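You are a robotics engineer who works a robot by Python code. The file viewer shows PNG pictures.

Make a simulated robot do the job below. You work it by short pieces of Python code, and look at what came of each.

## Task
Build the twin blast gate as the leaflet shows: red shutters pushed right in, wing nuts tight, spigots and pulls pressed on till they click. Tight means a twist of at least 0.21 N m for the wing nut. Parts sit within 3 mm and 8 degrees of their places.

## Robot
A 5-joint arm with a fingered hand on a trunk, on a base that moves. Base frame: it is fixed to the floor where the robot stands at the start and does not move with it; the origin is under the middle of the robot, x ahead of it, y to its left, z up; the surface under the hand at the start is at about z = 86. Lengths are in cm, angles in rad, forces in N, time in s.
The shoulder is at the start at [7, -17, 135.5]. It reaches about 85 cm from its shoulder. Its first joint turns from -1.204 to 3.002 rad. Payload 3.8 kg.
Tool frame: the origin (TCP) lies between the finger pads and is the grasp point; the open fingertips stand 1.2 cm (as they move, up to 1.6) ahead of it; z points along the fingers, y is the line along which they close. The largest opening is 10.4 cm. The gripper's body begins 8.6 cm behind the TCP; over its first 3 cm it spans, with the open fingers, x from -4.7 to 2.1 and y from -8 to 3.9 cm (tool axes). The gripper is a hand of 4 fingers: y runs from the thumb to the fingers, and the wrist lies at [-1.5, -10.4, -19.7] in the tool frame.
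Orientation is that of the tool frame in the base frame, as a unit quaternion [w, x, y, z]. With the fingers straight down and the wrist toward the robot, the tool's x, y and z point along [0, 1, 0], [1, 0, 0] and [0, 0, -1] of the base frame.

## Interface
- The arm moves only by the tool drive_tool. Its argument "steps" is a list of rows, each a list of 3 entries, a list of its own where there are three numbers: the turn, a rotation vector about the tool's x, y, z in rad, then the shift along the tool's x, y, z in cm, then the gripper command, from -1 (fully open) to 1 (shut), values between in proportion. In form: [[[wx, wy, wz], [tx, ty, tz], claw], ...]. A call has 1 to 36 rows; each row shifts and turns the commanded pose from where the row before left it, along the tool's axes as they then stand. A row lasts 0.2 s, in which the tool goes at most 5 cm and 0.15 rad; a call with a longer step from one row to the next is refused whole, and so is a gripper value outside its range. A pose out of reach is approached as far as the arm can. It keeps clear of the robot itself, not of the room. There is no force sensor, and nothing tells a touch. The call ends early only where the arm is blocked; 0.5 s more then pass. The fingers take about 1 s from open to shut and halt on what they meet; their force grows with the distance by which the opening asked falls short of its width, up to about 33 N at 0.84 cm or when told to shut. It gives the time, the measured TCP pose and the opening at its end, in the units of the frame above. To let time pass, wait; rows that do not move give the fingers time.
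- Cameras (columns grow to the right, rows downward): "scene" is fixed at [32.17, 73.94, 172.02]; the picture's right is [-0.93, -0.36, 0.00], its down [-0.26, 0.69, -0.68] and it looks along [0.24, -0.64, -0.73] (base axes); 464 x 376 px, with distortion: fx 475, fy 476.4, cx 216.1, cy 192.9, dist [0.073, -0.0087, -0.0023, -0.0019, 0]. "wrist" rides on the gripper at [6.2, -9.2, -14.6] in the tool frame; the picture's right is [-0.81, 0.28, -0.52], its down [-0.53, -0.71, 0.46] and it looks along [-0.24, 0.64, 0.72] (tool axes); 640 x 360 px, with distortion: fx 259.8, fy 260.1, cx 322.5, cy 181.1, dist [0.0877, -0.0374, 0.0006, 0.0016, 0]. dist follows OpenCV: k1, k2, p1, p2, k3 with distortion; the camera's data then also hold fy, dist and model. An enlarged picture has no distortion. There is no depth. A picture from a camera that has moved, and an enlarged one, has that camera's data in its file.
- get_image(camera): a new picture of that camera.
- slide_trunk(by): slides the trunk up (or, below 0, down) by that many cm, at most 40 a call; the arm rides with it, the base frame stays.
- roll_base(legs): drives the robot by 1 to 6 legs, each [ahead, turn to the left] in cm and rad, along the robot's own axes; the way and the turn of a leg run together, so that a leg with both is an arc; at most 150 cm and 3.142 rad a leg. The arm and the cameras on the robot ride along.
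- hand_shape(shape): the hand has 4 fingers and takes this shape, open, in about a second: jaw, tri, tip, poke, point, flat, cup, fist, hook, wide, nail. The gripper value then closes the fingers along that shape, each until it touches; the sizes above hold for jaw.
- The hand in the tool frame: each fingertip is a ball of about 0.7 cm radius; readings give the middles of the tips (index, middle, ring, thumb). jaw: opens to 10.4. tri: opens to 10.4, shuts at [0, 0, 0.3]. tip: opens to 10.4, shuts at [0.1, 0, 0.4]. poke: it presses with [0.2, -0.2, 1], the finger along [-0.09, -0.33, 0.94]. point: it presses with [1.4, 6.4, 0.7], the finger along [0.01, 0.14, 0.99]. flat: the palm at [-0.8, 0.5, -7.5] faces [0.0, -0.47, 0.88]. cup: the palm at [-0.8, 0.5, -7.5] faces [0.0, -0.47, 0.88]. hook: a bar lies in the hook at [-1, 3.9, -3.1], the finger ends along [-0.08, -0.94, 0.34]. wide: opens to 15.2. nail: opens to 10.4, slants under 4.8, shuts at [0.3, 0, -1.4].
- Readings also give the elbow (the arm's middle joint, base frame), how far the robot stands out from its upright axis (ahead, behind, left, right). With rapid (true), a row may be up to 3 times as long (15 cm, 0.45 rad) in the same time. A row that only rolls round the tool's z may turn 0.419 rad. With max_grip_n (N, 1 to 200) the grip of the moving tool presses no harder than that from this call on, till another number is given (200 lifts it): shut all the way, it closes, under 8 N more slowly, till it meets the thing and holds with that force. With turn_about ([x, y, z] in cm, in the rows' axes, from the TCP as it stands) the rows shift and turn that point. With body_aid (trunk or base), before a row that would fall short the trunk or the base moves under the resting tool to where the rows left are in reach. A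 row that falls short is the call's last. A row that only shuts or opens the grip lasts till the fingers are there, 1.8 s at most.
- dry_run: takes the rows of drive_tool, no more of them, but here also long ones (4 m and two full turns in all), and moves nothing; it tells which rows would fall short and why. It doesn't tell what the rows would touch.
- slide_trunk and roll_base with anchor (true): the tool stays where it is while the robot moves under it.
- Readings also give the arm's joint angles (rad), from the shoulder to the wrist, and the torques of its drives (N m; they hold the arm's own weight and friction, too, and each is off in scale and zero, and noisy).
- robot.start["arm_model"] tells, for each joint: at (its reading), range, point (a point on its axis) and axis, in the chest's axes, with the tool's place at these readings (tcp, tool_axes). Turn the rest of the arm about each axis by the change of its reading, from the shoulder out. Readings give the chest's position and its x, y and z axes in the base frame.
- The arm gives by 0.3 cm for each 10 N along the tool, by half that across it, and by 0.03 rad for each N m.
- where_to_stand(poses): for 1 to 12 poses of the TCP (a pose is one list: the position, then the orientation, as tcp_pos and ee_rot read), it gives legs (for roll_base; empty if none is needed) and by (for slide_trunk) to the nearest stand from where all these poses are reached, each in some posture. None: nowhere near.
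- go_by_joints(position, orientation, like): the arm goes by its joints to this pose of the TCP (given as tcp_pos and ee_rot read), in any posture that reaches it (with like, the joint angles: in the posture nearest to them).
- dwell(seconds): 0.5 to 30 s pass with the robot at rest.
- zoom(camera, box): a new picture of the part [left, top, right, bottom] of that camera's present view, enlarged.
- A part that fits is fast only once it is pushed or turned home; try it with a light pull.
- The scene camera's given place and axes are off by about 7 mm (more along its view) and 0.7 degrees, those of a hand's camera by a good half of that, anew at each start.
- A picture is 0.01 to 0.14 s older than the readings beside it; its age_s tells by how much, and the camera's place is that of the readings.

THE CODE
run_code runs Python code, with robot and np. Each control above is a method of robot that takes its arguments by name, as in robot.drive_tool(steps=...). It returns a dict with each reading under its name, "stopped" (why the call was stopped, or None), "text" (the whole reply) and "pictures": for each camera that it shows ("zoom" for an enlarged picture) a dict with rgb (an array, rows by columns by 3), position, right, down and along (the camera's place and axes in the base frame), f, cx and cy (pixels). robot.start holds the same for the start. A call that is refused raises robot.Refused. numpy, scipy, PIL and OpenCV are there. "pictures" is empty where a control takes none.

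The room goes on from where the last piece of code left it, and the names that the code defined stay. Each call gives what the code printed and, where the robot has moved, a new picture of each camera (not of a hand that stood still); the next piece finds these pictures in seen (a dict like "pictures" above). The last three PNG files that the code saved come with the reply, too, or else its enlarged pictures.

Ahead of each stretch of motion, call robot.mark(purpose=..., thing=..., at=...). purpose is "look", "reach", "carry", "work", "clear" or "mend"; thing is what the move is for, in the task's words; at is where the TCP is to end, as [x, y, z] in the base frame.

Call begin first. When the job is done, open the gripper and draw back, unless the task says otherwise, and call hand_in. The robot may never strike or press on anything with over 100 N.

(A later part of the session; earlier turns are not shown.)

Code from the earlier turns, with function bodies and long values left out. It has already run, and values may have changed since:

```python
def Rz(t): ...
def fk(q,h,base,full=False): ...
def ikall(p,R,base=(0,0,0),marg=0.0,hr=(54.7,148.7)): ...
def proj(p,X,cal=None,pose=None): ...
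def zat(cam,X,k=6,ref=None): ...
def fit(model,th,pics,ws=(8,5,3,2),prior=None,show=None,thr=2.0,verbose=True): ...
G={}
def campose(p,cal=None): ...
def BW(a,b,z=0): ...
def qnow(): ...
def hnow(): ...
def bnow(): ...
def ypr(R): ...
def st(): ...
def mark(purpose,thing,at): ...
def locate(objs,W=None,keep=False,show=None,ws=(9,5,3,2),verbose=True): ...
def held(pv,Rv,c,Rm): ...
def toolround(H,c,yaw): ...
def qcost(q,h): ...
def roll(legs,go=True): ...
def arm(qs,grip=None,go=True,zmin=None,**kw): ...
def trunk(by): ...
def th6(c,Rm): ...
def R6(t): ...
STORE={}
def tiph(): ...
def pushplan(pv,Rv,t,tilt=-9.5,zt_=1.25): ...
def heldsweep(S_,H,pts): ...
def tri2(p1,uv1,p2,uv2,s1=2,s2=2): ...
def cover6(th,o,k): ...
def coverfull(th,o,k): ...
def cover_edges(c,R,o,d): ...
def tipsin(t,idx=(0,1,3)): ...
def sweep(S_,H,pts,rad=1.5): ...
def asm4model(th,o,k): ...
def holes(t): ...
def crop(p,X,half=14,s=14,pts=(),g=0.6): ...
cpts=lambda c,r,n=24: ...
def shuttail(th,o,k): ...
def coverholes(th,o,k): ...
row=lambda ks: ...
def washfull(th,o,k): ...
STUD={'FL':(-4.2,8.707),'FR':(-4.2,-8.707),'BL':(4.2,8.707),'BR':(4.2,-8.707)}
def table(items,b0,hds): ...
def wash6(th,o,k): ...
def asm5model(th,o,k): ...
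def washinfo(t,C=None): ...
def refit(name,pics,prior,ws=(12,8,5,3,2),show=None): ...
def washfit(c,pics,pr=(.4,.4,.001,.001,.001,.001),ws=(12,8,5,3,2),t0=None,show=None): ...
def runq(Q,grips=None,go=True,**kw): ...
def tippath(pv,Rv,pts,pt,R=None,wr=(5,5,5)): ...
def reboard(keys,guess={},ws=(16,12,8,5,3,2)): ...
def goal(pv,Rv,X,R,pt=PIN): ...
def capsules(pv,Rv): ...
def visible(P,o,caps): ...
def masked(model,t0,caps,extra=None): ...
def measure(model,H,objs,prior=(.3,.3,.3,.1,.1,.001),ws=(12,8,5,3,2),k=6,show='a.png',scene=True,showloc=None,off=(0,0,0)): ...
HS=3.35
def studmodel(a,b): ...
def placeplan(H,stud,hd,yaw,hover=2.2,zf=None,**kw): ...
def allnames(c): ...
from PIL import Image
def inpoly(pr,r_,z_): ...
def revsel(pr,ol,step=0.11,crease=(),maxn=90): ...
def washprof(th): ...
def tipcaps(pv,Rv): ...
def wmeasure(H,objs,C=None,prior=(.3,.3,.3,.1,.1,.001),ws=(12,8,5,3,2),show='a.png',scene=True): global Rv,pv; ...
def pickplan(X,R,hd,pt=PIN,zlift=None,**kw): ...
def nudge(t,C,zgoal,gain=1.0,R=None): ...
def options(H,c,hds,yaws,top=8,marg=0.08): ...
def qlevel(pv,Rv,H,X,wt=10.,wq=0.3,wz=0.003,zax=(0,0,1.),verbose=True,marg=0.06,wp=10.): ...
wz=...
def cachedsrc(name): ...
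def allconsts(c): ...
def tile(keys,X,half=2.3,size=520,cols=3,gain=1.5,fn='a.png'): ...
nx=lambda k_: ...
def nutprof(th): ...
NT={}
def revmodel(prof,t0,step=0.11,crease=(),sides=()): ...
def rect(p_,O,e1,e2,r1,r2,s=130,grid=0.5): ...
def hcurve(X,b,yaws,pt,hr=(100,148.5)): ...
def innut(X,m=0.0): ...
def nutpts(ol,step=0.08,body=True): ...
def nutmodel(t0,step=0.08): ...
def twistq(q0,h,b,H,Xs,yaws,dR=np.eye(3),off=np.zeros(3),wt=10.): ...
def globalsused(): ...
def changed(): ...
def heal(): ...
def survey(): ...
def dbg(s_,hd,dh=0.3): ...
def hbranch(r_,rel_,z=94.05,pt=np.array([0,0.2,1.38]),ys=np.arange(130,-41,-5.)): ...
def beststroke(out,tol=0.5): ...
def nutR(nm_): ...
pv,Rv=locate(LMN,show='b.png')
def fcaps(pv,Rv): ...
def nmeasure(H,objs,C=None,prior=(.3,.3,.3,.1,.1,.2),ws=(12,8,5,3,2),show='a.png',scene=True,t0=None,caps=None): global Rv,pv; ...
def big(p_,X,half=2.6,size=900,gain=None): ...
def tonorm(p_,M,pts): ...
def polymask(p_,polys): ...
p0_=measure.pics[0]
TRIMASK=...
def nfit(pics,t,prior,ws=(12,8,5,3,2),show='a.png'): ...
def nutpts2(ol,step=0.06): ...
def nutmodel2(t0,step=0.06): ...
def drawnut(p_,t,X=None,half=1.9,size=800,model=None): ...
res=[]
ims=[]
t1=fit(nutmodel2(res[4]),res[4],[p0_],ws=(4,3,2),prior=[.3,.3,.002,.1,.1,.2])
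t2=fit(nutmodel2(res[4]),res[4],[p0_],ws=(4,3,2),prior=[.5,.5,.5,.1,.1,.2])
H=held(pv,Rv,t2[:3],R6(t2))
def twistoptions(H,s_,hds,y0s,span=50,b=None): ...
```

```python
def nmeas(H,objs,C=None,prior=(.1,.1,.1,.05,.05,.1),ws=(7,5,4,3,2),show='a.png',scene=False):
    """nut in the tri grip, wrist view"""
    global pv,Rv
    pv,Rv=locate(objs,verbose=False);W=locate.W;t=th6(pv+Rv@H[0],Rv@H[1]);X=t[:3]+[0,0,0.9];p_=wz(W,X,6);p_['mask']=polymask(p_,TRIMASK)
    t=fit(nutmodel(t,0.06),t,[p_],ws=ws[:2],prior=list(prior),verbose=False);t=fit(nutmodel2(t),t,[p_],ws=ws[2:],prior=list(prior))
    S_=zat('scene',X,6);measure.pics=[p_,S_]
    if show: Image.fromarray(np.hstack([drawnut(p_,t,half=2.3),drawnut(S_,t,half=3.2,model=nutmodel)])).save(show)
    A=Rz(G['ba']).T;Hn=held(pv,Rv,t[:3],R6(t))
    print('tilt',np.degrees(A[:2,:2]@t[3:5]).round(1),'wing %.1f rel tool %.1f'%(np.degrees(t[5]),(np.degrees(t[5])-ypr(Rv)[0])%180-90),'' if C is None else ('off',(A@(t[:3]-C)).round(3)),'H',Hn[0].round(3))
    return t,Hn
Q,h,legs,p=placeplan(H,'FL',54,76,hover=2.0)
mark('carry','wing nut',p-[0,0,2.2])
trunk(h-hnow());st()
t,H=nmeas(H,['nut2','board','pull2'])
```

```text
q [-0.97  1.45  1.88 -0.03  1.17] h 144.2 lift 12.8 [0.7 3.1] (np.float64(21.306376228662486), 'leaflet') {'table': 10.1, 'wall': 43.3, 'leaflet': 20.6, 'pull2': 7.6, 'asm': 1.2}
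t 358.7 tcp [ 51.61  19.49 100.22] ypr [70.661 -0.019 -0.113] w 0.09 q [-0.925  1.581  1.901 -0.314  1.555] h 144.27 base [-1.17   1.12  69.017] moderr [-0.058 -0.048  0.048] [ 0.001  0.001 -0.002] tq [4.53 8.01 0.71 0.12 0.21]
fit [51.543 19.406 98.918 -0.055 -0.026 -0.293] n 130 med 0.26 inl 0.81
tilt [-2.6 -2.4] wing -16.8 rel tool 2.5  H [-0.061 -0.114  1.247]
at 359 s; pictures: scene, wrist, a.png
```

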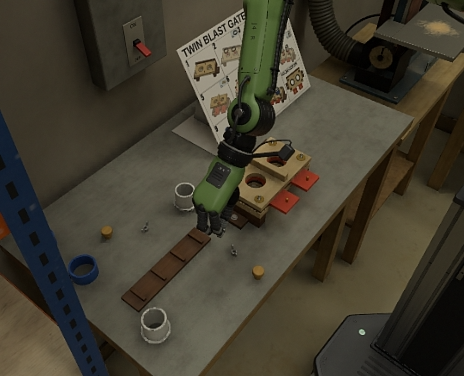

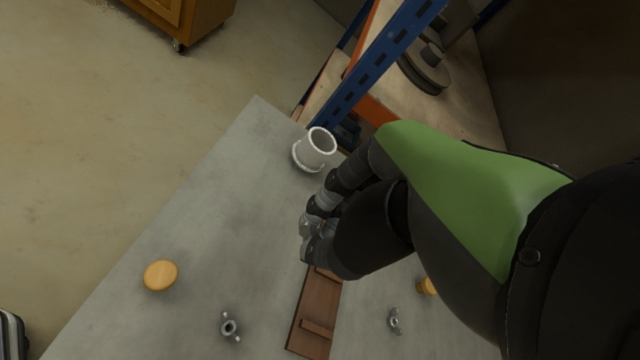

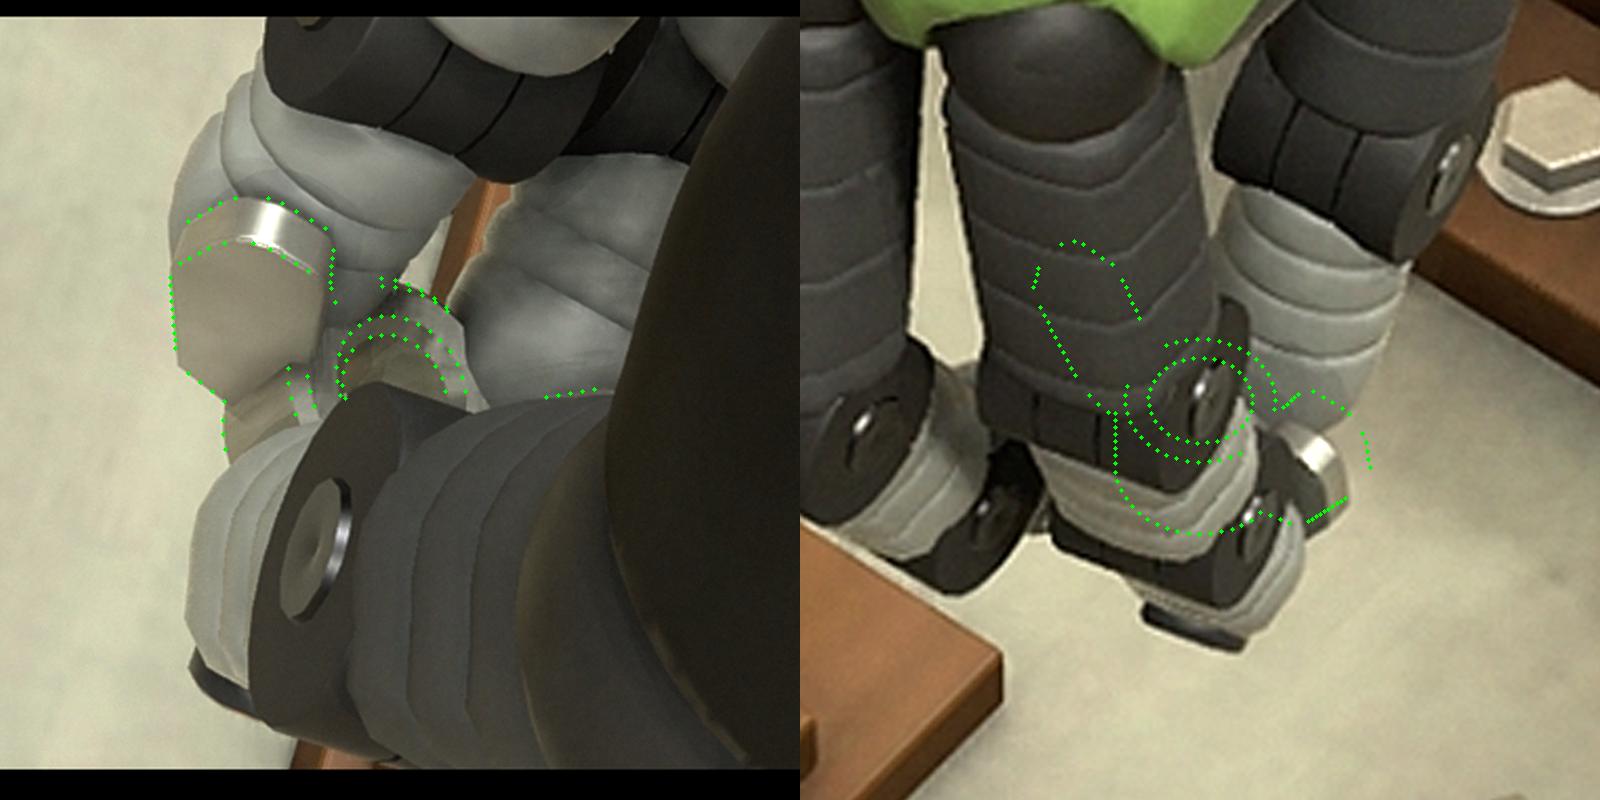

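```python
def nmeas2(H,objs,C=None,show='a.png',dep=0.0,xmin=1.25,prior=(.3,.3,.3,.05,.05,.1)):
    global pv,Rv
    pv,Rv=locate(objs,verbose=False);W=locate.W;t=th6(pv+Rv@H[0],Rv@H[1]);X=t[:3]+[0,0,0.9];p_=wz(W,X,6);p_['mask']=polymask(p_,TRIMASK);S_=zat('scene',X,6)
    t=fit(nutmodel(t,0.06),t,[p_],ws=(8,5),prior=[.1,.1,.1,.03,.03,.1],verbose=False)
    o_=campose(p_)[0];t[:3]+=dep*(X-o_)/np.linalg.norm(X-o_)
    def mk(t0):
        m2=nutmodel2(t0);sx=np.sign((R6(t0).T@Rv[:,0])[0]);memo={}
        def m(th,o,k):
            if o[2]<150: return m2(th,o,k)
            if 'P' not in memo:
                P,T=nutpts(R6(t0).T@(o-t0[:3]),0.03,body=False);k_=P[:,0]*sx>xmin;memo['P']=(P[k_],T[k_])
            P,T=memo['P'];R=R6(th);return P@R.T+th[:3],T@R.T
        return m
    t=fit(mk(t),t,[p_,S_],ws=(4,3,2),prior=list(prior));measure.pics=[p_,S_]
    if show: Image.fromarray(np.hstack([drawnut(p_,t,half=2.3),drawnut(S_,t,half=3.2,model=nutmodel)])).save(show)
    A=Rz(G['ba']).T;Hn=held(pv,Rv,t[:3],R6(t))
    print('tilt',np.degrees(A[:2,:2]@t[3:5]).round(1),'wing %.1f rel tool %.1f'%(np.degrees(t[5]),(np.degrees(t[5])-ypr(Rv)[0])%180-90),'' if C is None else ('off',(A@(t[:3]-C)).round(3)),'H',Hn[0].round(3));tipsin(t)
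    return t,Hn
t,H2=nmeas2(H,['nut2','board','pull2'],dep=0.3,show='b.png')
Q,h,legs,p=placeplan(H2,'FL',54,76,hover=2.0)
roll(legs);arm(Q);st()
C=BW(*STUD['FL'],HS);LM=['asm5','tailL','nut2','pull2','board']
t,H=nmeas2(H2,LM,C)
```

```text
fit [51.717 19.498 98.672 -0.081 -0.058 -0.293] n 174 med 0.25 inl 0.9
tilt [-3.4 -4.6] wing -16.8 rel tool 2.5  H [-0.193  0.032  1.494]
tips in part frame [[-1.01, 0.74, 1.18], [0.93, 0.76, 1.11], [-0.22, -1.14, 1.1]]
q [-0.97  1.43  1.86  0.02  1.17] h 144.4 lift 0.1 [0.7 3. ] (np.float64(21.01437251545783), 'leaflet') {'table': 10.1, 'wall': 43.3, 'leaflet': 20.6, 'pull2': 7.6, 'asm': 1.2}
t 361.6 tcp [47.73  3.64 97.36] ypr [75.935 -3.464  4.703] w 0.13 q [-0.965  1.428  1.861  0.023  1.168] h 144.01 base [-1.15   1.    54.007] moderr [-0.071  0.017 -0.027] [-0.002 -0.001 -0.001] tq [3.38 7.73 1.33 0.47 0.22]
fit [47.749  3.724 95.974  0.014  0.01  -0.196] n 187 med 0.34 inl 0.87
tilt [0.6 0.8] wing -11.2 rel tool 2.7 ('off', array([-0.192, -0.068,  1.775])) H [-0.173  0.016  1.458]
tips in part frame [[-1.0, 0.76, 1.13], [0.94, 0.79, 1.08], [-0.22, -1.11, 1.07]]
at 362 s; pictures: scene, wrist, b.png, a.png
```

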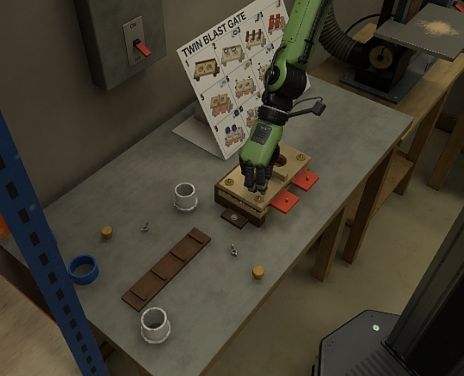

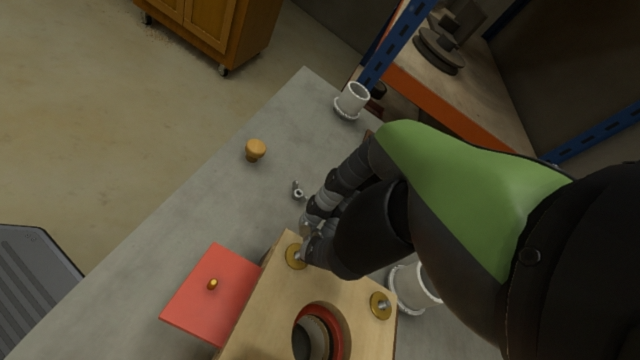

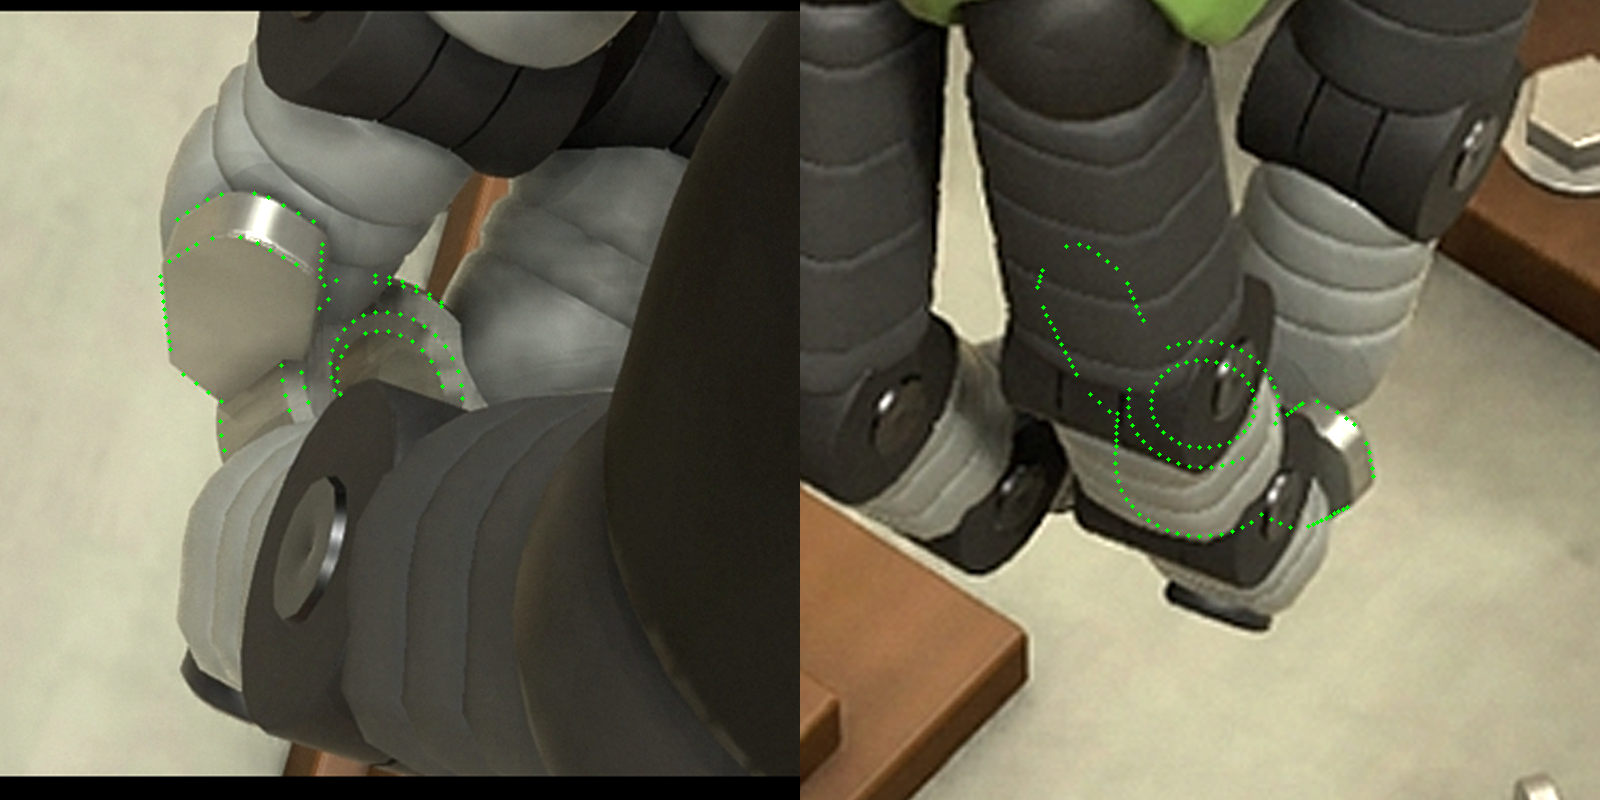

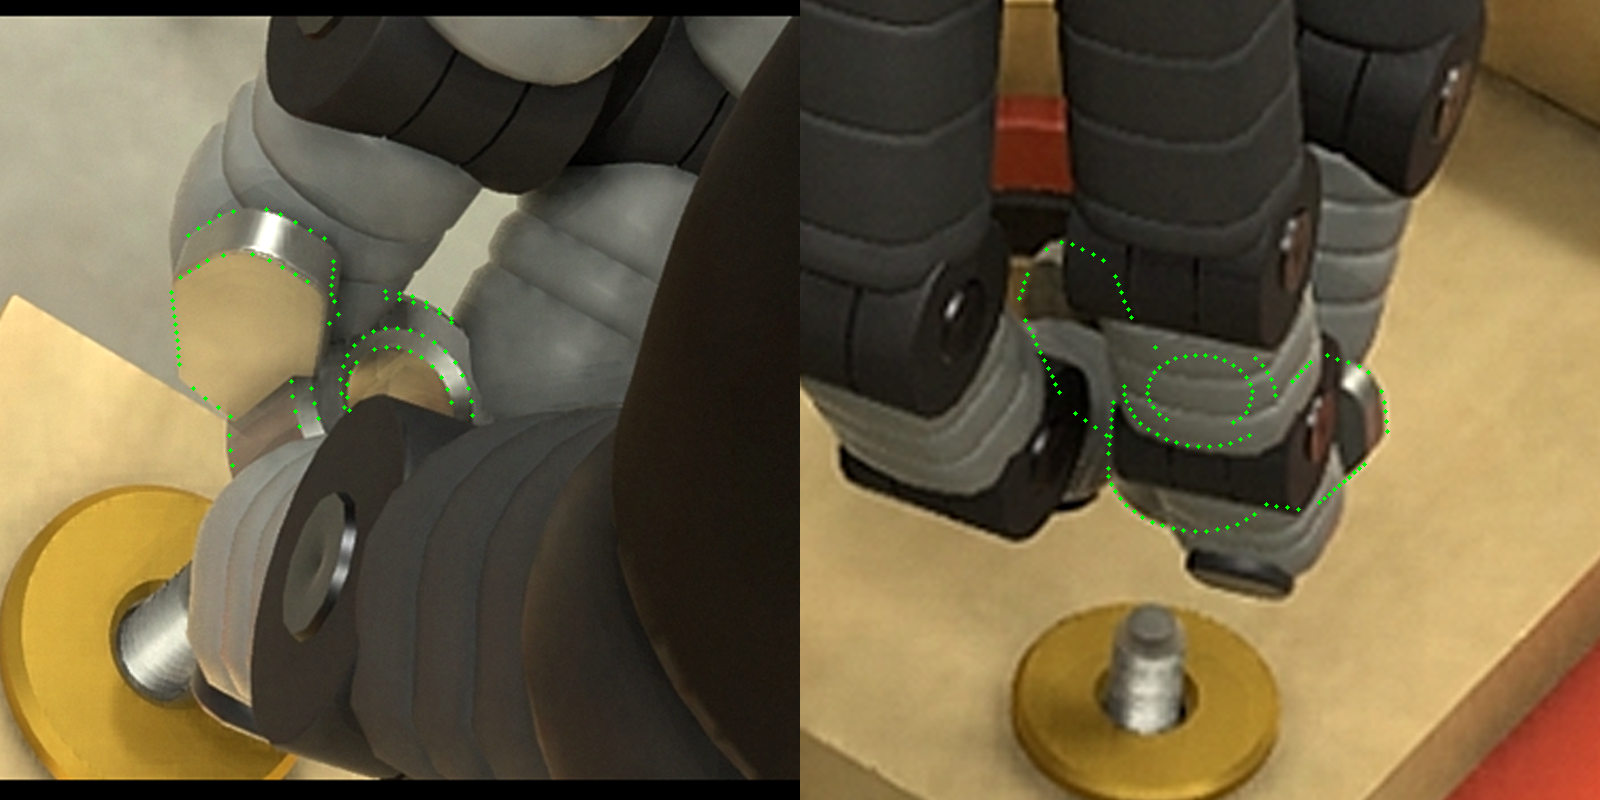

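```python
nudge(t,C,0.25,0.95)
t,H=nmeas2(H,LM,C)
```

```text
t 363.2 tcp [48.    3.73 95.87] ypr [75.932 -3.45   4.816] w 0.2 q [-0.965  1.433  1.855  0.026  1.173] h 142.46 base [-1.13   1.13  54.007] moderr [-0.071  0.049  0.027] [0.002 0.002 0.   ] tq [3.17 7.28 1.59 0.32 0.21]
fit [47.915  3.684 94.573  0.029  0.025 -0.172] n 161 med 0.34 inl 0.78
tilt [1.2 1.9] wing -9.8 rel tool 4.1 ('off', array([-0.021, -0.054,  0.374])) H [-0.138 -0.06   1.358]
tips in part frame [[-0.93, 0.84, 0.95], [0.97, 0.85, 0.99], [-0.16, -1.07, 1.05]]
at 363 s; pictures: scene, wrist, a.png
```

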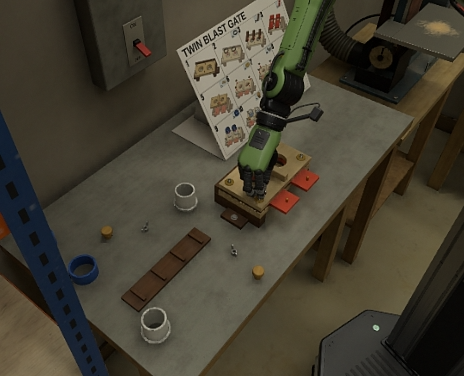

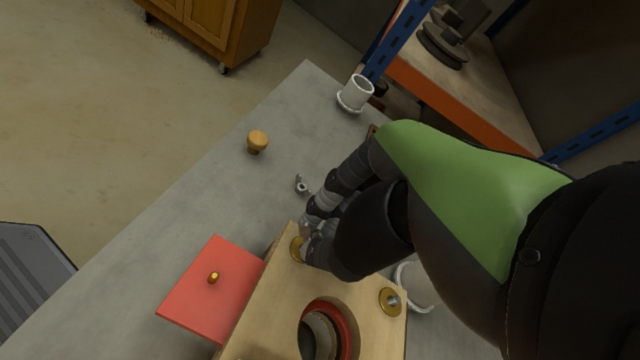

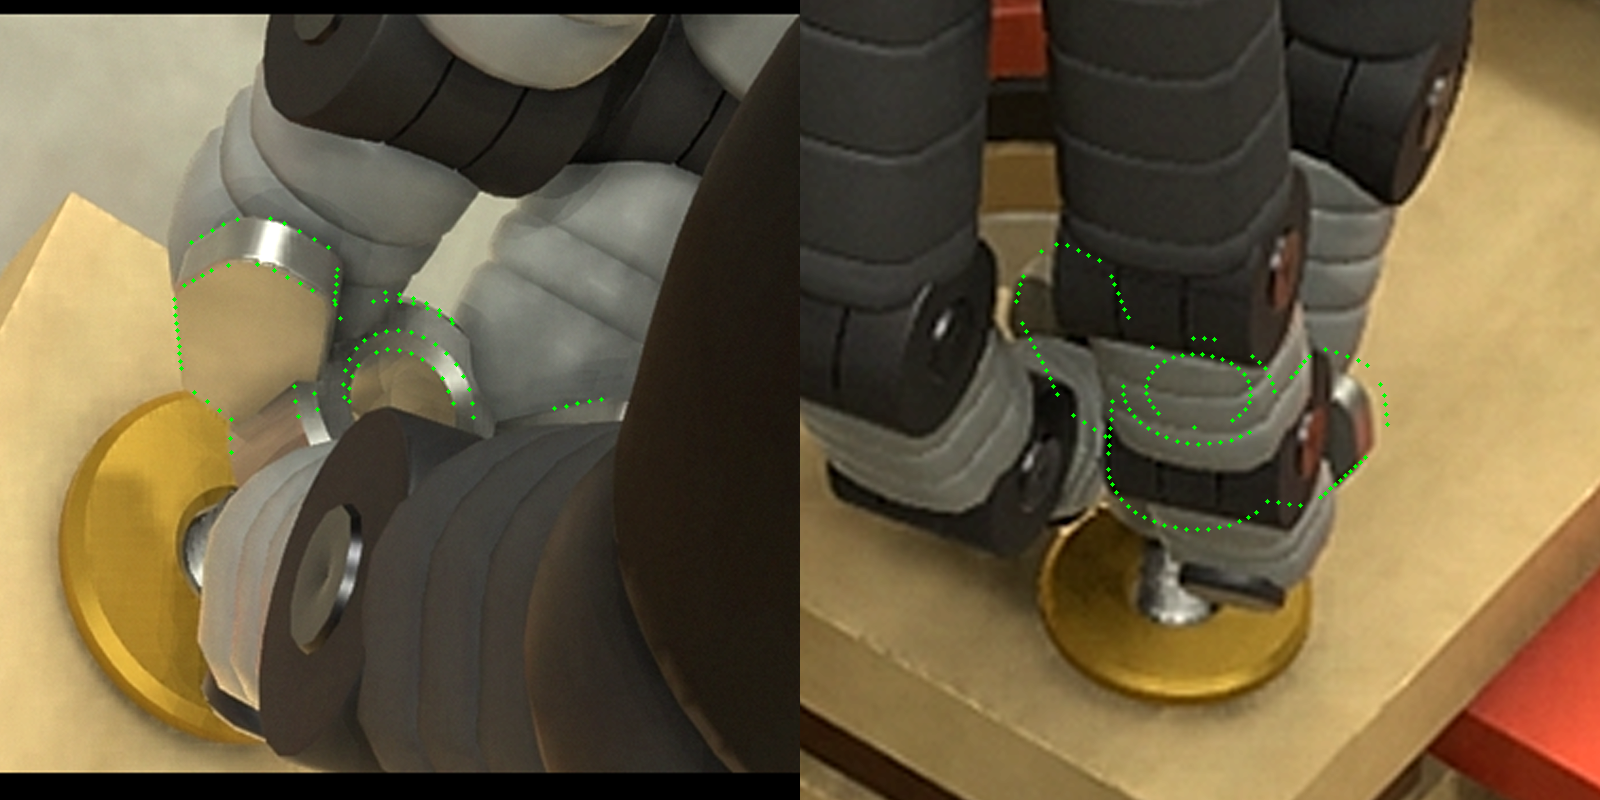

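```python
from scipy.ndimage import gaussian_filter,map_coordinates
def edgescore(p_,P,T):
    g=gaussian_filter(p_['rgb'].astype(float),(0.8,0.8,0));uv=proj(p_,P);tv=proj(p_,P+0.01*T)-uv;n_=np.c_[-tv[:,1],tv[:,0]];n_/=np.linalg.norm(n_,axis=1)[:,None]+1e-9
    if 'mask' in p_:
        k_=p_['mask'][np.clip(uv[:,1].astype(int),0,g.shape[0]-1),np.clip(uv[:,0].astype(int),0,g.shape[1]-1)];uv,n_=uv[k_],n_[k_]
    a_,b_=uv+0.8*n_,uv-0.8*n_
    d=np.sqrt(sum((map_coordinates(g[...,c],a_.T[::-1],order=1)-map_coordinates(g[...,c],b_.T[::-1],order=1))**2 for c in range(3)))
    return np.mean(np.sqrt(d))
def nmeas2(H,objs,C=None,show='a.png',deps=(-0.2,0,0.2,0.4),xmin=1.25,prior=(.3,.3,.3,.05,.05,.1)):
    global pv,Rv
    pv,Rv=locate(objs,verbose=False);W=locate.W;t=th6(pv+Rv@H[0],Rv@H[1]);X=t[:3]+[0,0,0.9];p_=wz(W,X,6);p_['mask']=polymask(p_,TRIMASK);S_=zat('scene',X,6)
    t=fit(nutmodel(t,0.06),t,[p_],ws=(8,5),prior=[.1,.1,.1,.03,.03,.1],verbose=False);t=fit(nutmodel2(t),t,[p_],ws=(4,3),prior=[.1,.1,.1,.05,.05,.1],verbose=False)
    o_=campose(p_)[0];ry=(X-o_)/np.linalg.norm(X-o_);t[:3]+=ry*((pv+Rv@H[0]-t[:3])@ry)
    def mk(t0):
        m2=nutmodel2(t0);sx=np.sign((R6(t0).T@Rv[:,0])[0]);memo={}
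        def m(th,o,k):
            if o[2]<150: return m2(th,o,k)
            if 'P' not in memo:
                P,T=nutpts(R6(t0).T@(o-t0[:3]),0.03,body=False);k_=P[:,0]*sx>xmin;memo['P']=(P[k_],T[k_])
            P,T=memo['P'];R=R6(th);return P@R.T+th[:3],T@R.T
        return m
    out=[]
    for d_ in deps:
        t0=t.copy();t0[:3]+=d_*ry;m=mk(t0);t1=fit(m,t0,[p_,S_],ws=(4,3,2),prior=list(prior),verbose=False)
        out.append((edgescore(S_,*m(t1,campose(S_)[0],0))+edgescore(p_,*m(t1,o_,0)),t1))
    print('scores',[(round(s,2),round(float((x[:3]-t[:3])@ry),2)) for s,x in out]);t=max(out,key=lambda x:x[0])[1];measure.pics=[p_,S_]
    if show: Image.fromarray(np.hstack([drawnut(p_,t,half=2.3),drawnut(S_,t,half=3.2,model=nutmodel)])).save(show)
    A=Rz(G['ba']).T;Hn=held(pv,Rv,t[:3],R6(t))
    print('tilt',np.degrees(A[:2,:2]@t[3:5]).round(1),'wing %.1f rel tool %.1f'%(np.degrees(t[5]),(np.degrees(t[5])-ypr(Rv)[0])%180-90),'' if C is None else ('off',(A@(t[:3]-C)).round(3)),'H',Hn[0].round(3));tipsin(t)
    return t,Hn
t,H=nmeas2(H,LM,C)
```

```text
scores [(np.float64(7.42), 0.04), (np.float64(8.35), 0.17), (np.float64(8.34), 0.17), (np.float64(6.96), 0.38)]
tilt [1.3 1.9] wing -10.6 rel tool 3.4 ('off', array([0.013, 0.041, 0.249])) H [-0.191  0.026  1.489]
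tips in part frame [[-0.99, 0.74, 1.08], [0.91, 0.78, 1.12], [-0.2, -1.16, 1.18]]
at 363 s; pictures: a.png
```

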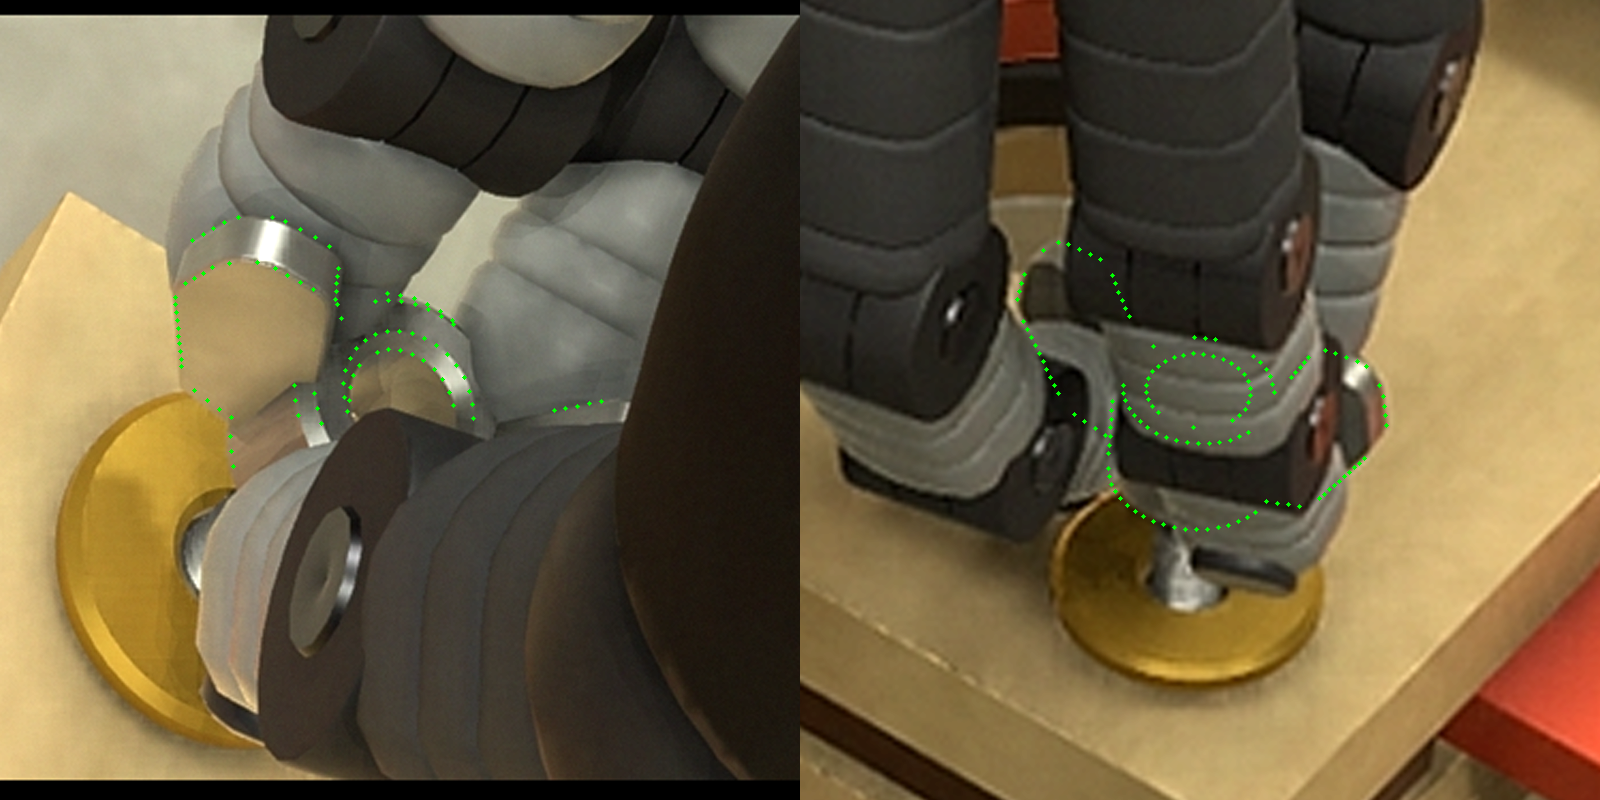

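```python
trunk(-0.5);st()
t,H=nmeas2(H,LM,C)
```

```text
t 363.8 tcp [48.01  3.6  95.38] ypr [75.932 -3.45   4.816] w 0.11 q [-0.965  1.433  1.855  0.028  1.173] h 142.01 base [-1.32   1.21  54.007] moderr [ 0.164 -0.183 -0.028] [ 0.     0.001 -0.001] tq [3.14 8.51 1.53 0.37 0.29]
scores [(np.float64(8.38), -0.06), (np.float64(8.38), -0.06), (np.float64(7.24), 0.15), (np.float64(5.17), 0.43)]
tilt [0.8 0.8] wing -7.9 rel tool 6.1 ('off', array([ 0.06 , -0.05 , -0.234])) H [-0.194 -0.04   1.456]
tips in part frame [[-1.09, 0.84, 1.04], [0.82, 0.72, 1.06], [-0.23, -1.1, 1.14]]
at 364 s; pictures: scene, wrist, a.png
```

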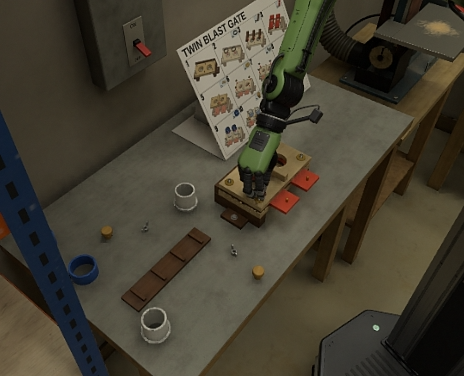

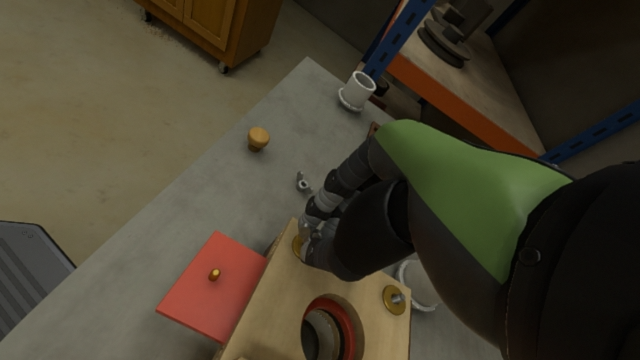

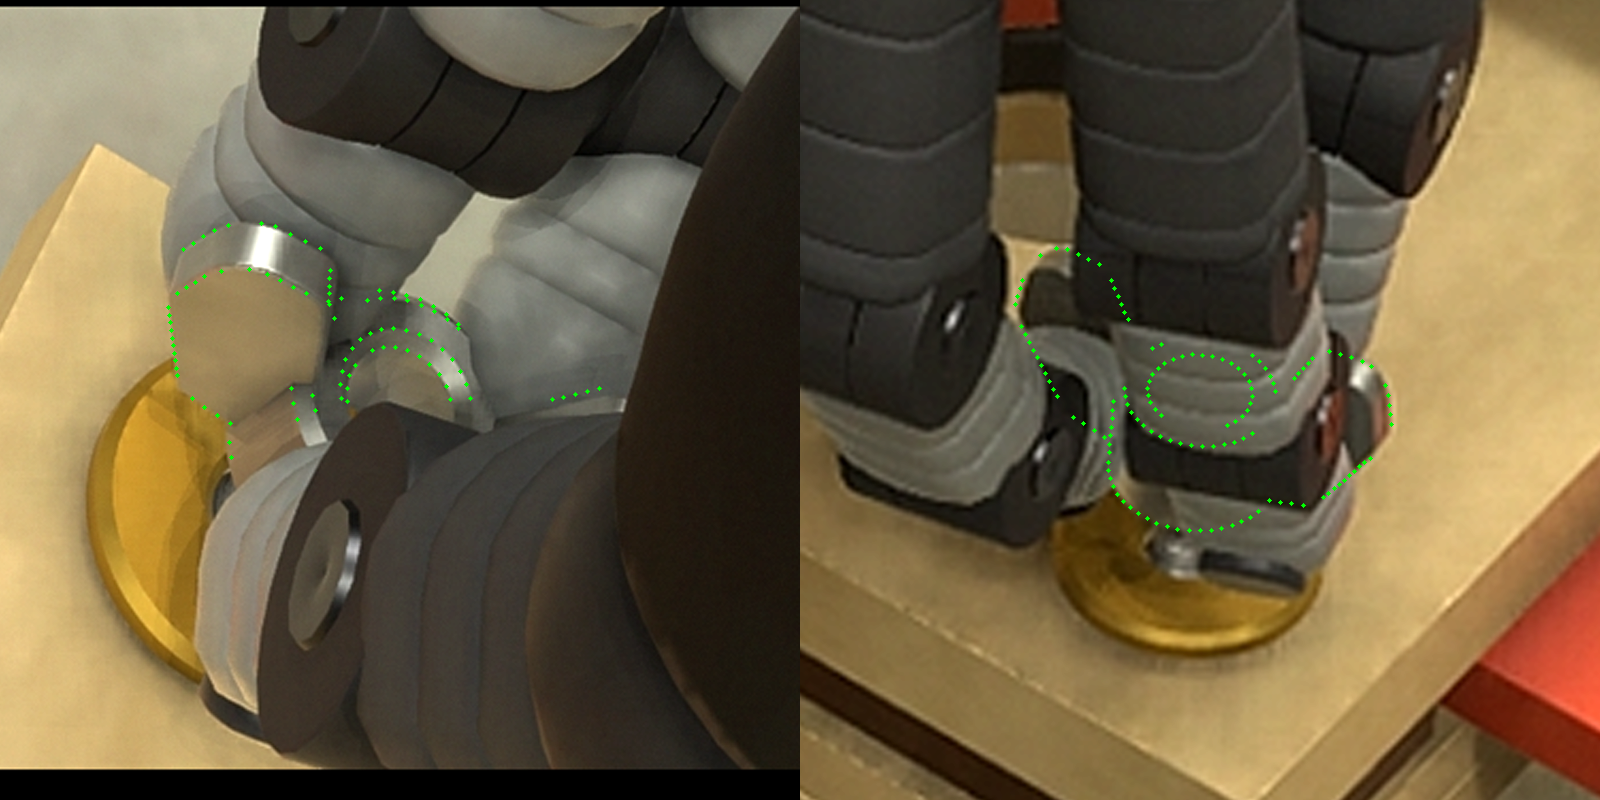

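```python
trunk(-0.3);st()
t,H=nmeas2(H,LM,C)
```

```text
t 364.4 tcp [47.97  3.64 95.05] ypr [75.932 -3.45   4.816] w 0.08 q [-0.965  1.433  1.854  0.03   1.173] h 141.71 base [-1.24   1.15  54.011] moderr [ 0.04  -0.082 -0.058] [-0.     0.    -0.001] tq [3.03 7.86 1.21 0.1  0.17]
scores [(np.float64(6.54), -0.09), (np.float64(6.46), -0.07), (np.float64(6.49), 0.23), (np.float64(5.96), 0.4)]
tilt [-1.5 -0.2] wing -7.7 rel tool 6.3 ('off', array([ 0.01 , -0.104, -0.493])) H [-0.147 -0.106  1.399]
tips in part frame [[-0.9, 0.8, 1.11], [0.93, 0.87, 1.03], [-0.17, -1.08, 1.04]]
at 364 s; pictures: scene, wrist, a.png
```

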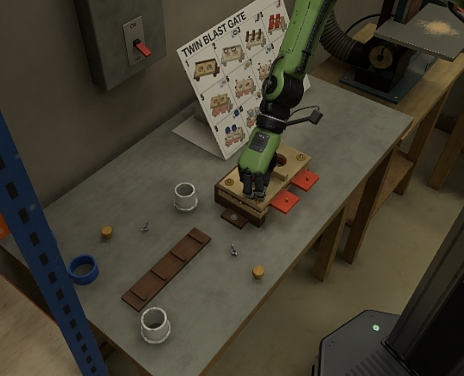

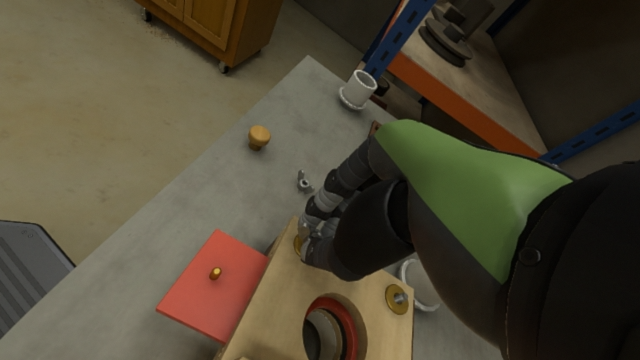

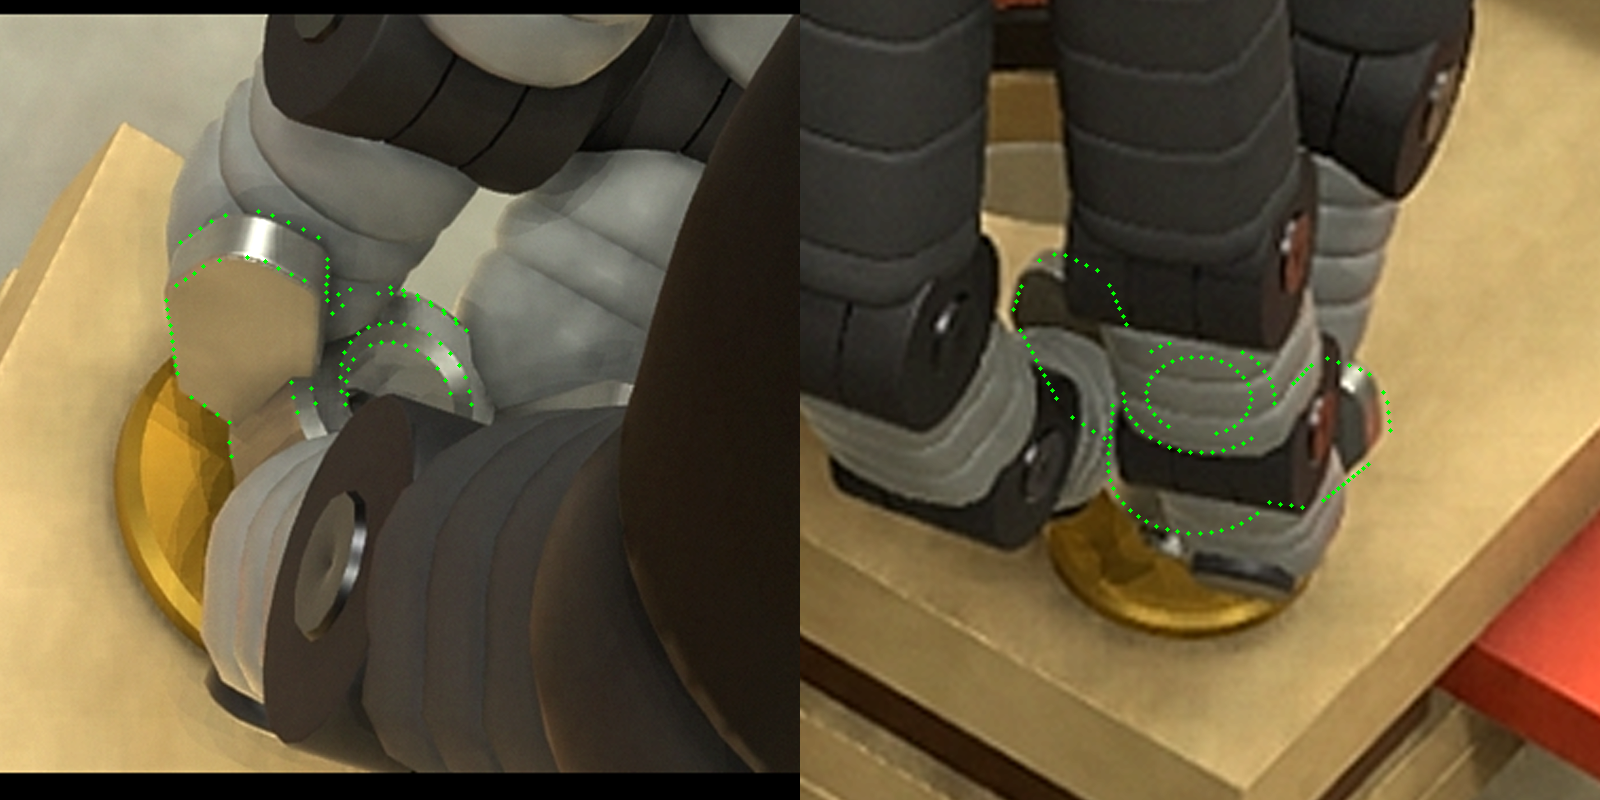

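```python
z0=pv[2];trunk(-0.28);st()
t,H=nmeas2(H,LM,C);print('hand went',pv[2]-z0)
```

```text
t 364.9 tcp [47.94  3.69 94.99] ypr [76.049 -3.469  4.7  ] w 0.14 q [-0.963  1.435  1.855  0.028  1.175] h 141.55 base [-1.39   1.04  54.007] moderr [ 0.084 -0.023 -0.033] [-0.001 -0.     0.001] tq [2.45 7.8  1.1  0.1  0.25]
scores [(np.float64(8.62), 0.02), (np.float64(8.62), 0.02), (np.float64(7.7), 0.21), (np.float64(7.74), 0.22)]
tilt [-1.3 -1.8] wing -7.9 rel tool 6.0 ('off', array([ 0.06 , -0.034, -0.587])) H [-0.217 -0.047  1.362]
tips in part frame [[-0.95, 0.75, 1.1], [0.87, 0.69, 0.98], [-0.22, -1.13, 1.01]]
hand went -0.1287602649434092
at 365 s; pictures: scene, wrist, a.png
```

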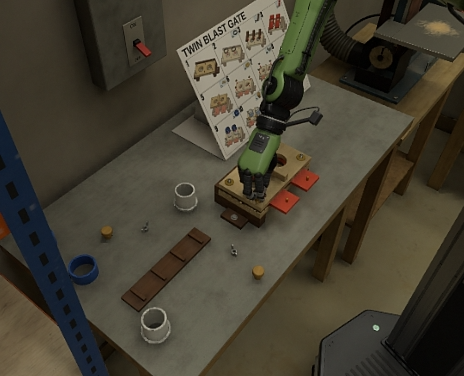

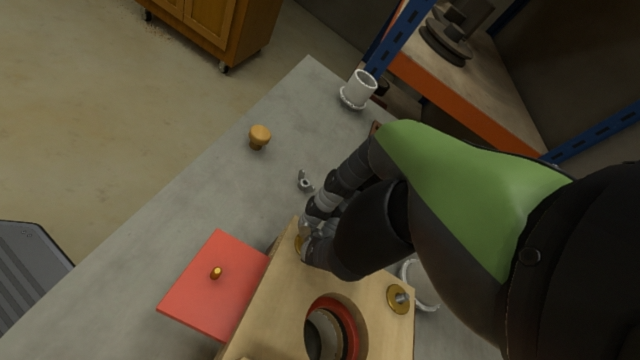

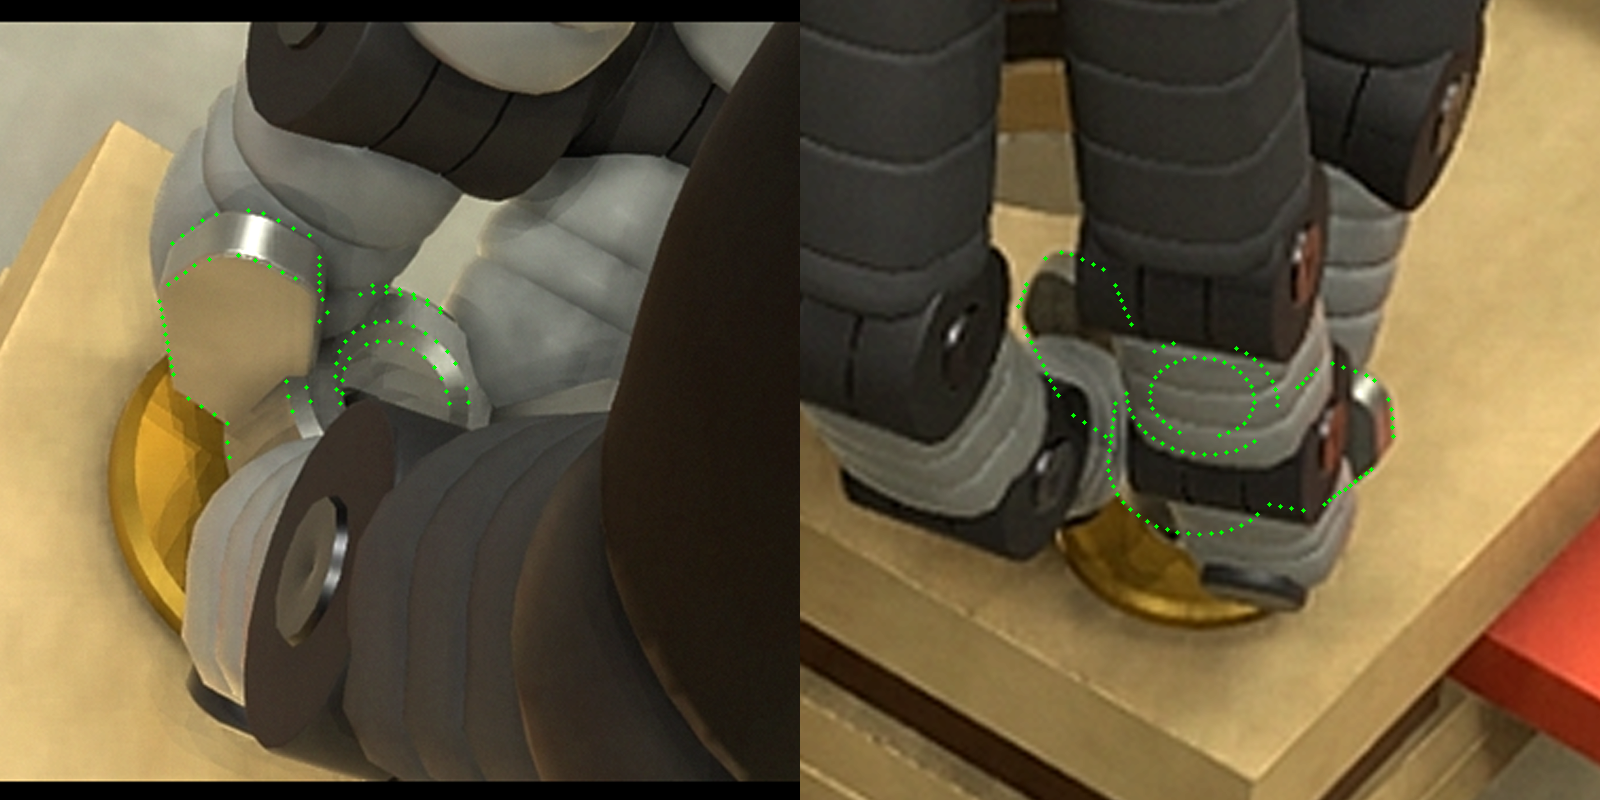

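```python
def plantwist(Xc,ang,n,dz=0.0,wt=10.):
    q0,h,b=qnow(),hnow(),bnow();p0,R0=fk(q0,h,b);Hh=held(pv,Rv,Xc,np.eye(3));s=np.linspace(0,1,n+1)[1:]
    Q,inf=twistq(q0,h,b,Hh,[Xc+[0,0,dz*x] for x in s],ang*s,dR=Rv@R0.T,off=pv-p0,wt=wt)
    print('err',inf[:,0].round(2),'\ntilt',inf[:,1].round(1),'\nyaw',inf[:,2].round(1),'\ndq',np.abs(np.diff(np.vstack([q0,Q]),axis=0)).max(1).round(2));return Q
Xc=np.r_[C[:2],t[2]+1.0]
Q=plantwist(Xc,-48,10,-0.05)
rows=runq(Q,go=False);print(np.round([np.linalg.norm(r_[0]) for r_ in rows],3));print(robot.dry_run(steps=rows)['text'][:300])
```

```text
err [0.   0.01 0.01 0.01 0.   0.   0.   0.   0.   0.  ] 
tilt [1.2 2.5 4.  4.  3.6 3.1 2.6 2.1 1.8 1.5] 
yaw [ -2.5  -5.9 -13.3 -20.1 -25.3 -30.1 -34.7 -39.2 -43.7 -48.2] 
dq [0.05 0.06 0.17 0.13 0.08 0.07 0.07 0.07 0.07 0.08]
[0.049 0.064 0.134 0.119 0.092 0.083 0.08  0.079 0.079 0.079]
every row is in reach
fingertips at the last pose, as now bent (base frame): [[48.1, 5.0, 94.4], [49.1, 3.4, 94.3], [48.7, 0.8, 101.2], [47.0, 3.3, 94.4]]
at 365 s; pictures: scene, wrist
```

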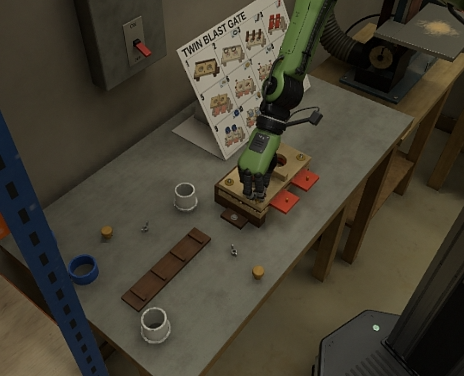

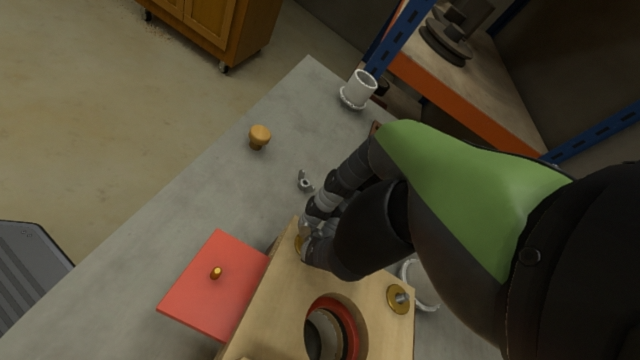

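```python
mark('work','wing nut',fk(Q[-1],hnow(),bnow())[0])
runq(Q);st()
t,H=nmeas2(H,['asm5','tailL','nut2','board','spigB','pull2'],C)
```

```text
t 367.3 tcp [47.81  3.92 94.74] ypr [27.772 -1.837  4.053] w 0.29 q [-0.799  1.087  2.133 -0.82   1.477] h 141.51 base [-1.2    1.21  54.011] moderr [-0.068  0.004 -0.21 ] [-0.003  0.001 -0.   ] tq [ 0.48  7.14  2.53 -0.09  0.19]
scores [(np.float64(8.45), -0.05), (np.float64(8.47), -0.05), (np.float64(7.15), 0.37), (np.float64(7.16), 0.37)]
tilt [-2.4 -0.7] wing -51.2 rel tool 11.0 ('off', array([ 0.057, -0.064, -0.576])) H [-0.241  0.01   1.254]
tips in part frame [[-0.87, 0.69, 1.04], [0.88, 0.69, 0.81], [-0.35, -1.12, 0.94]]
at 367 s; pictures: scene, wrist, a.png
```

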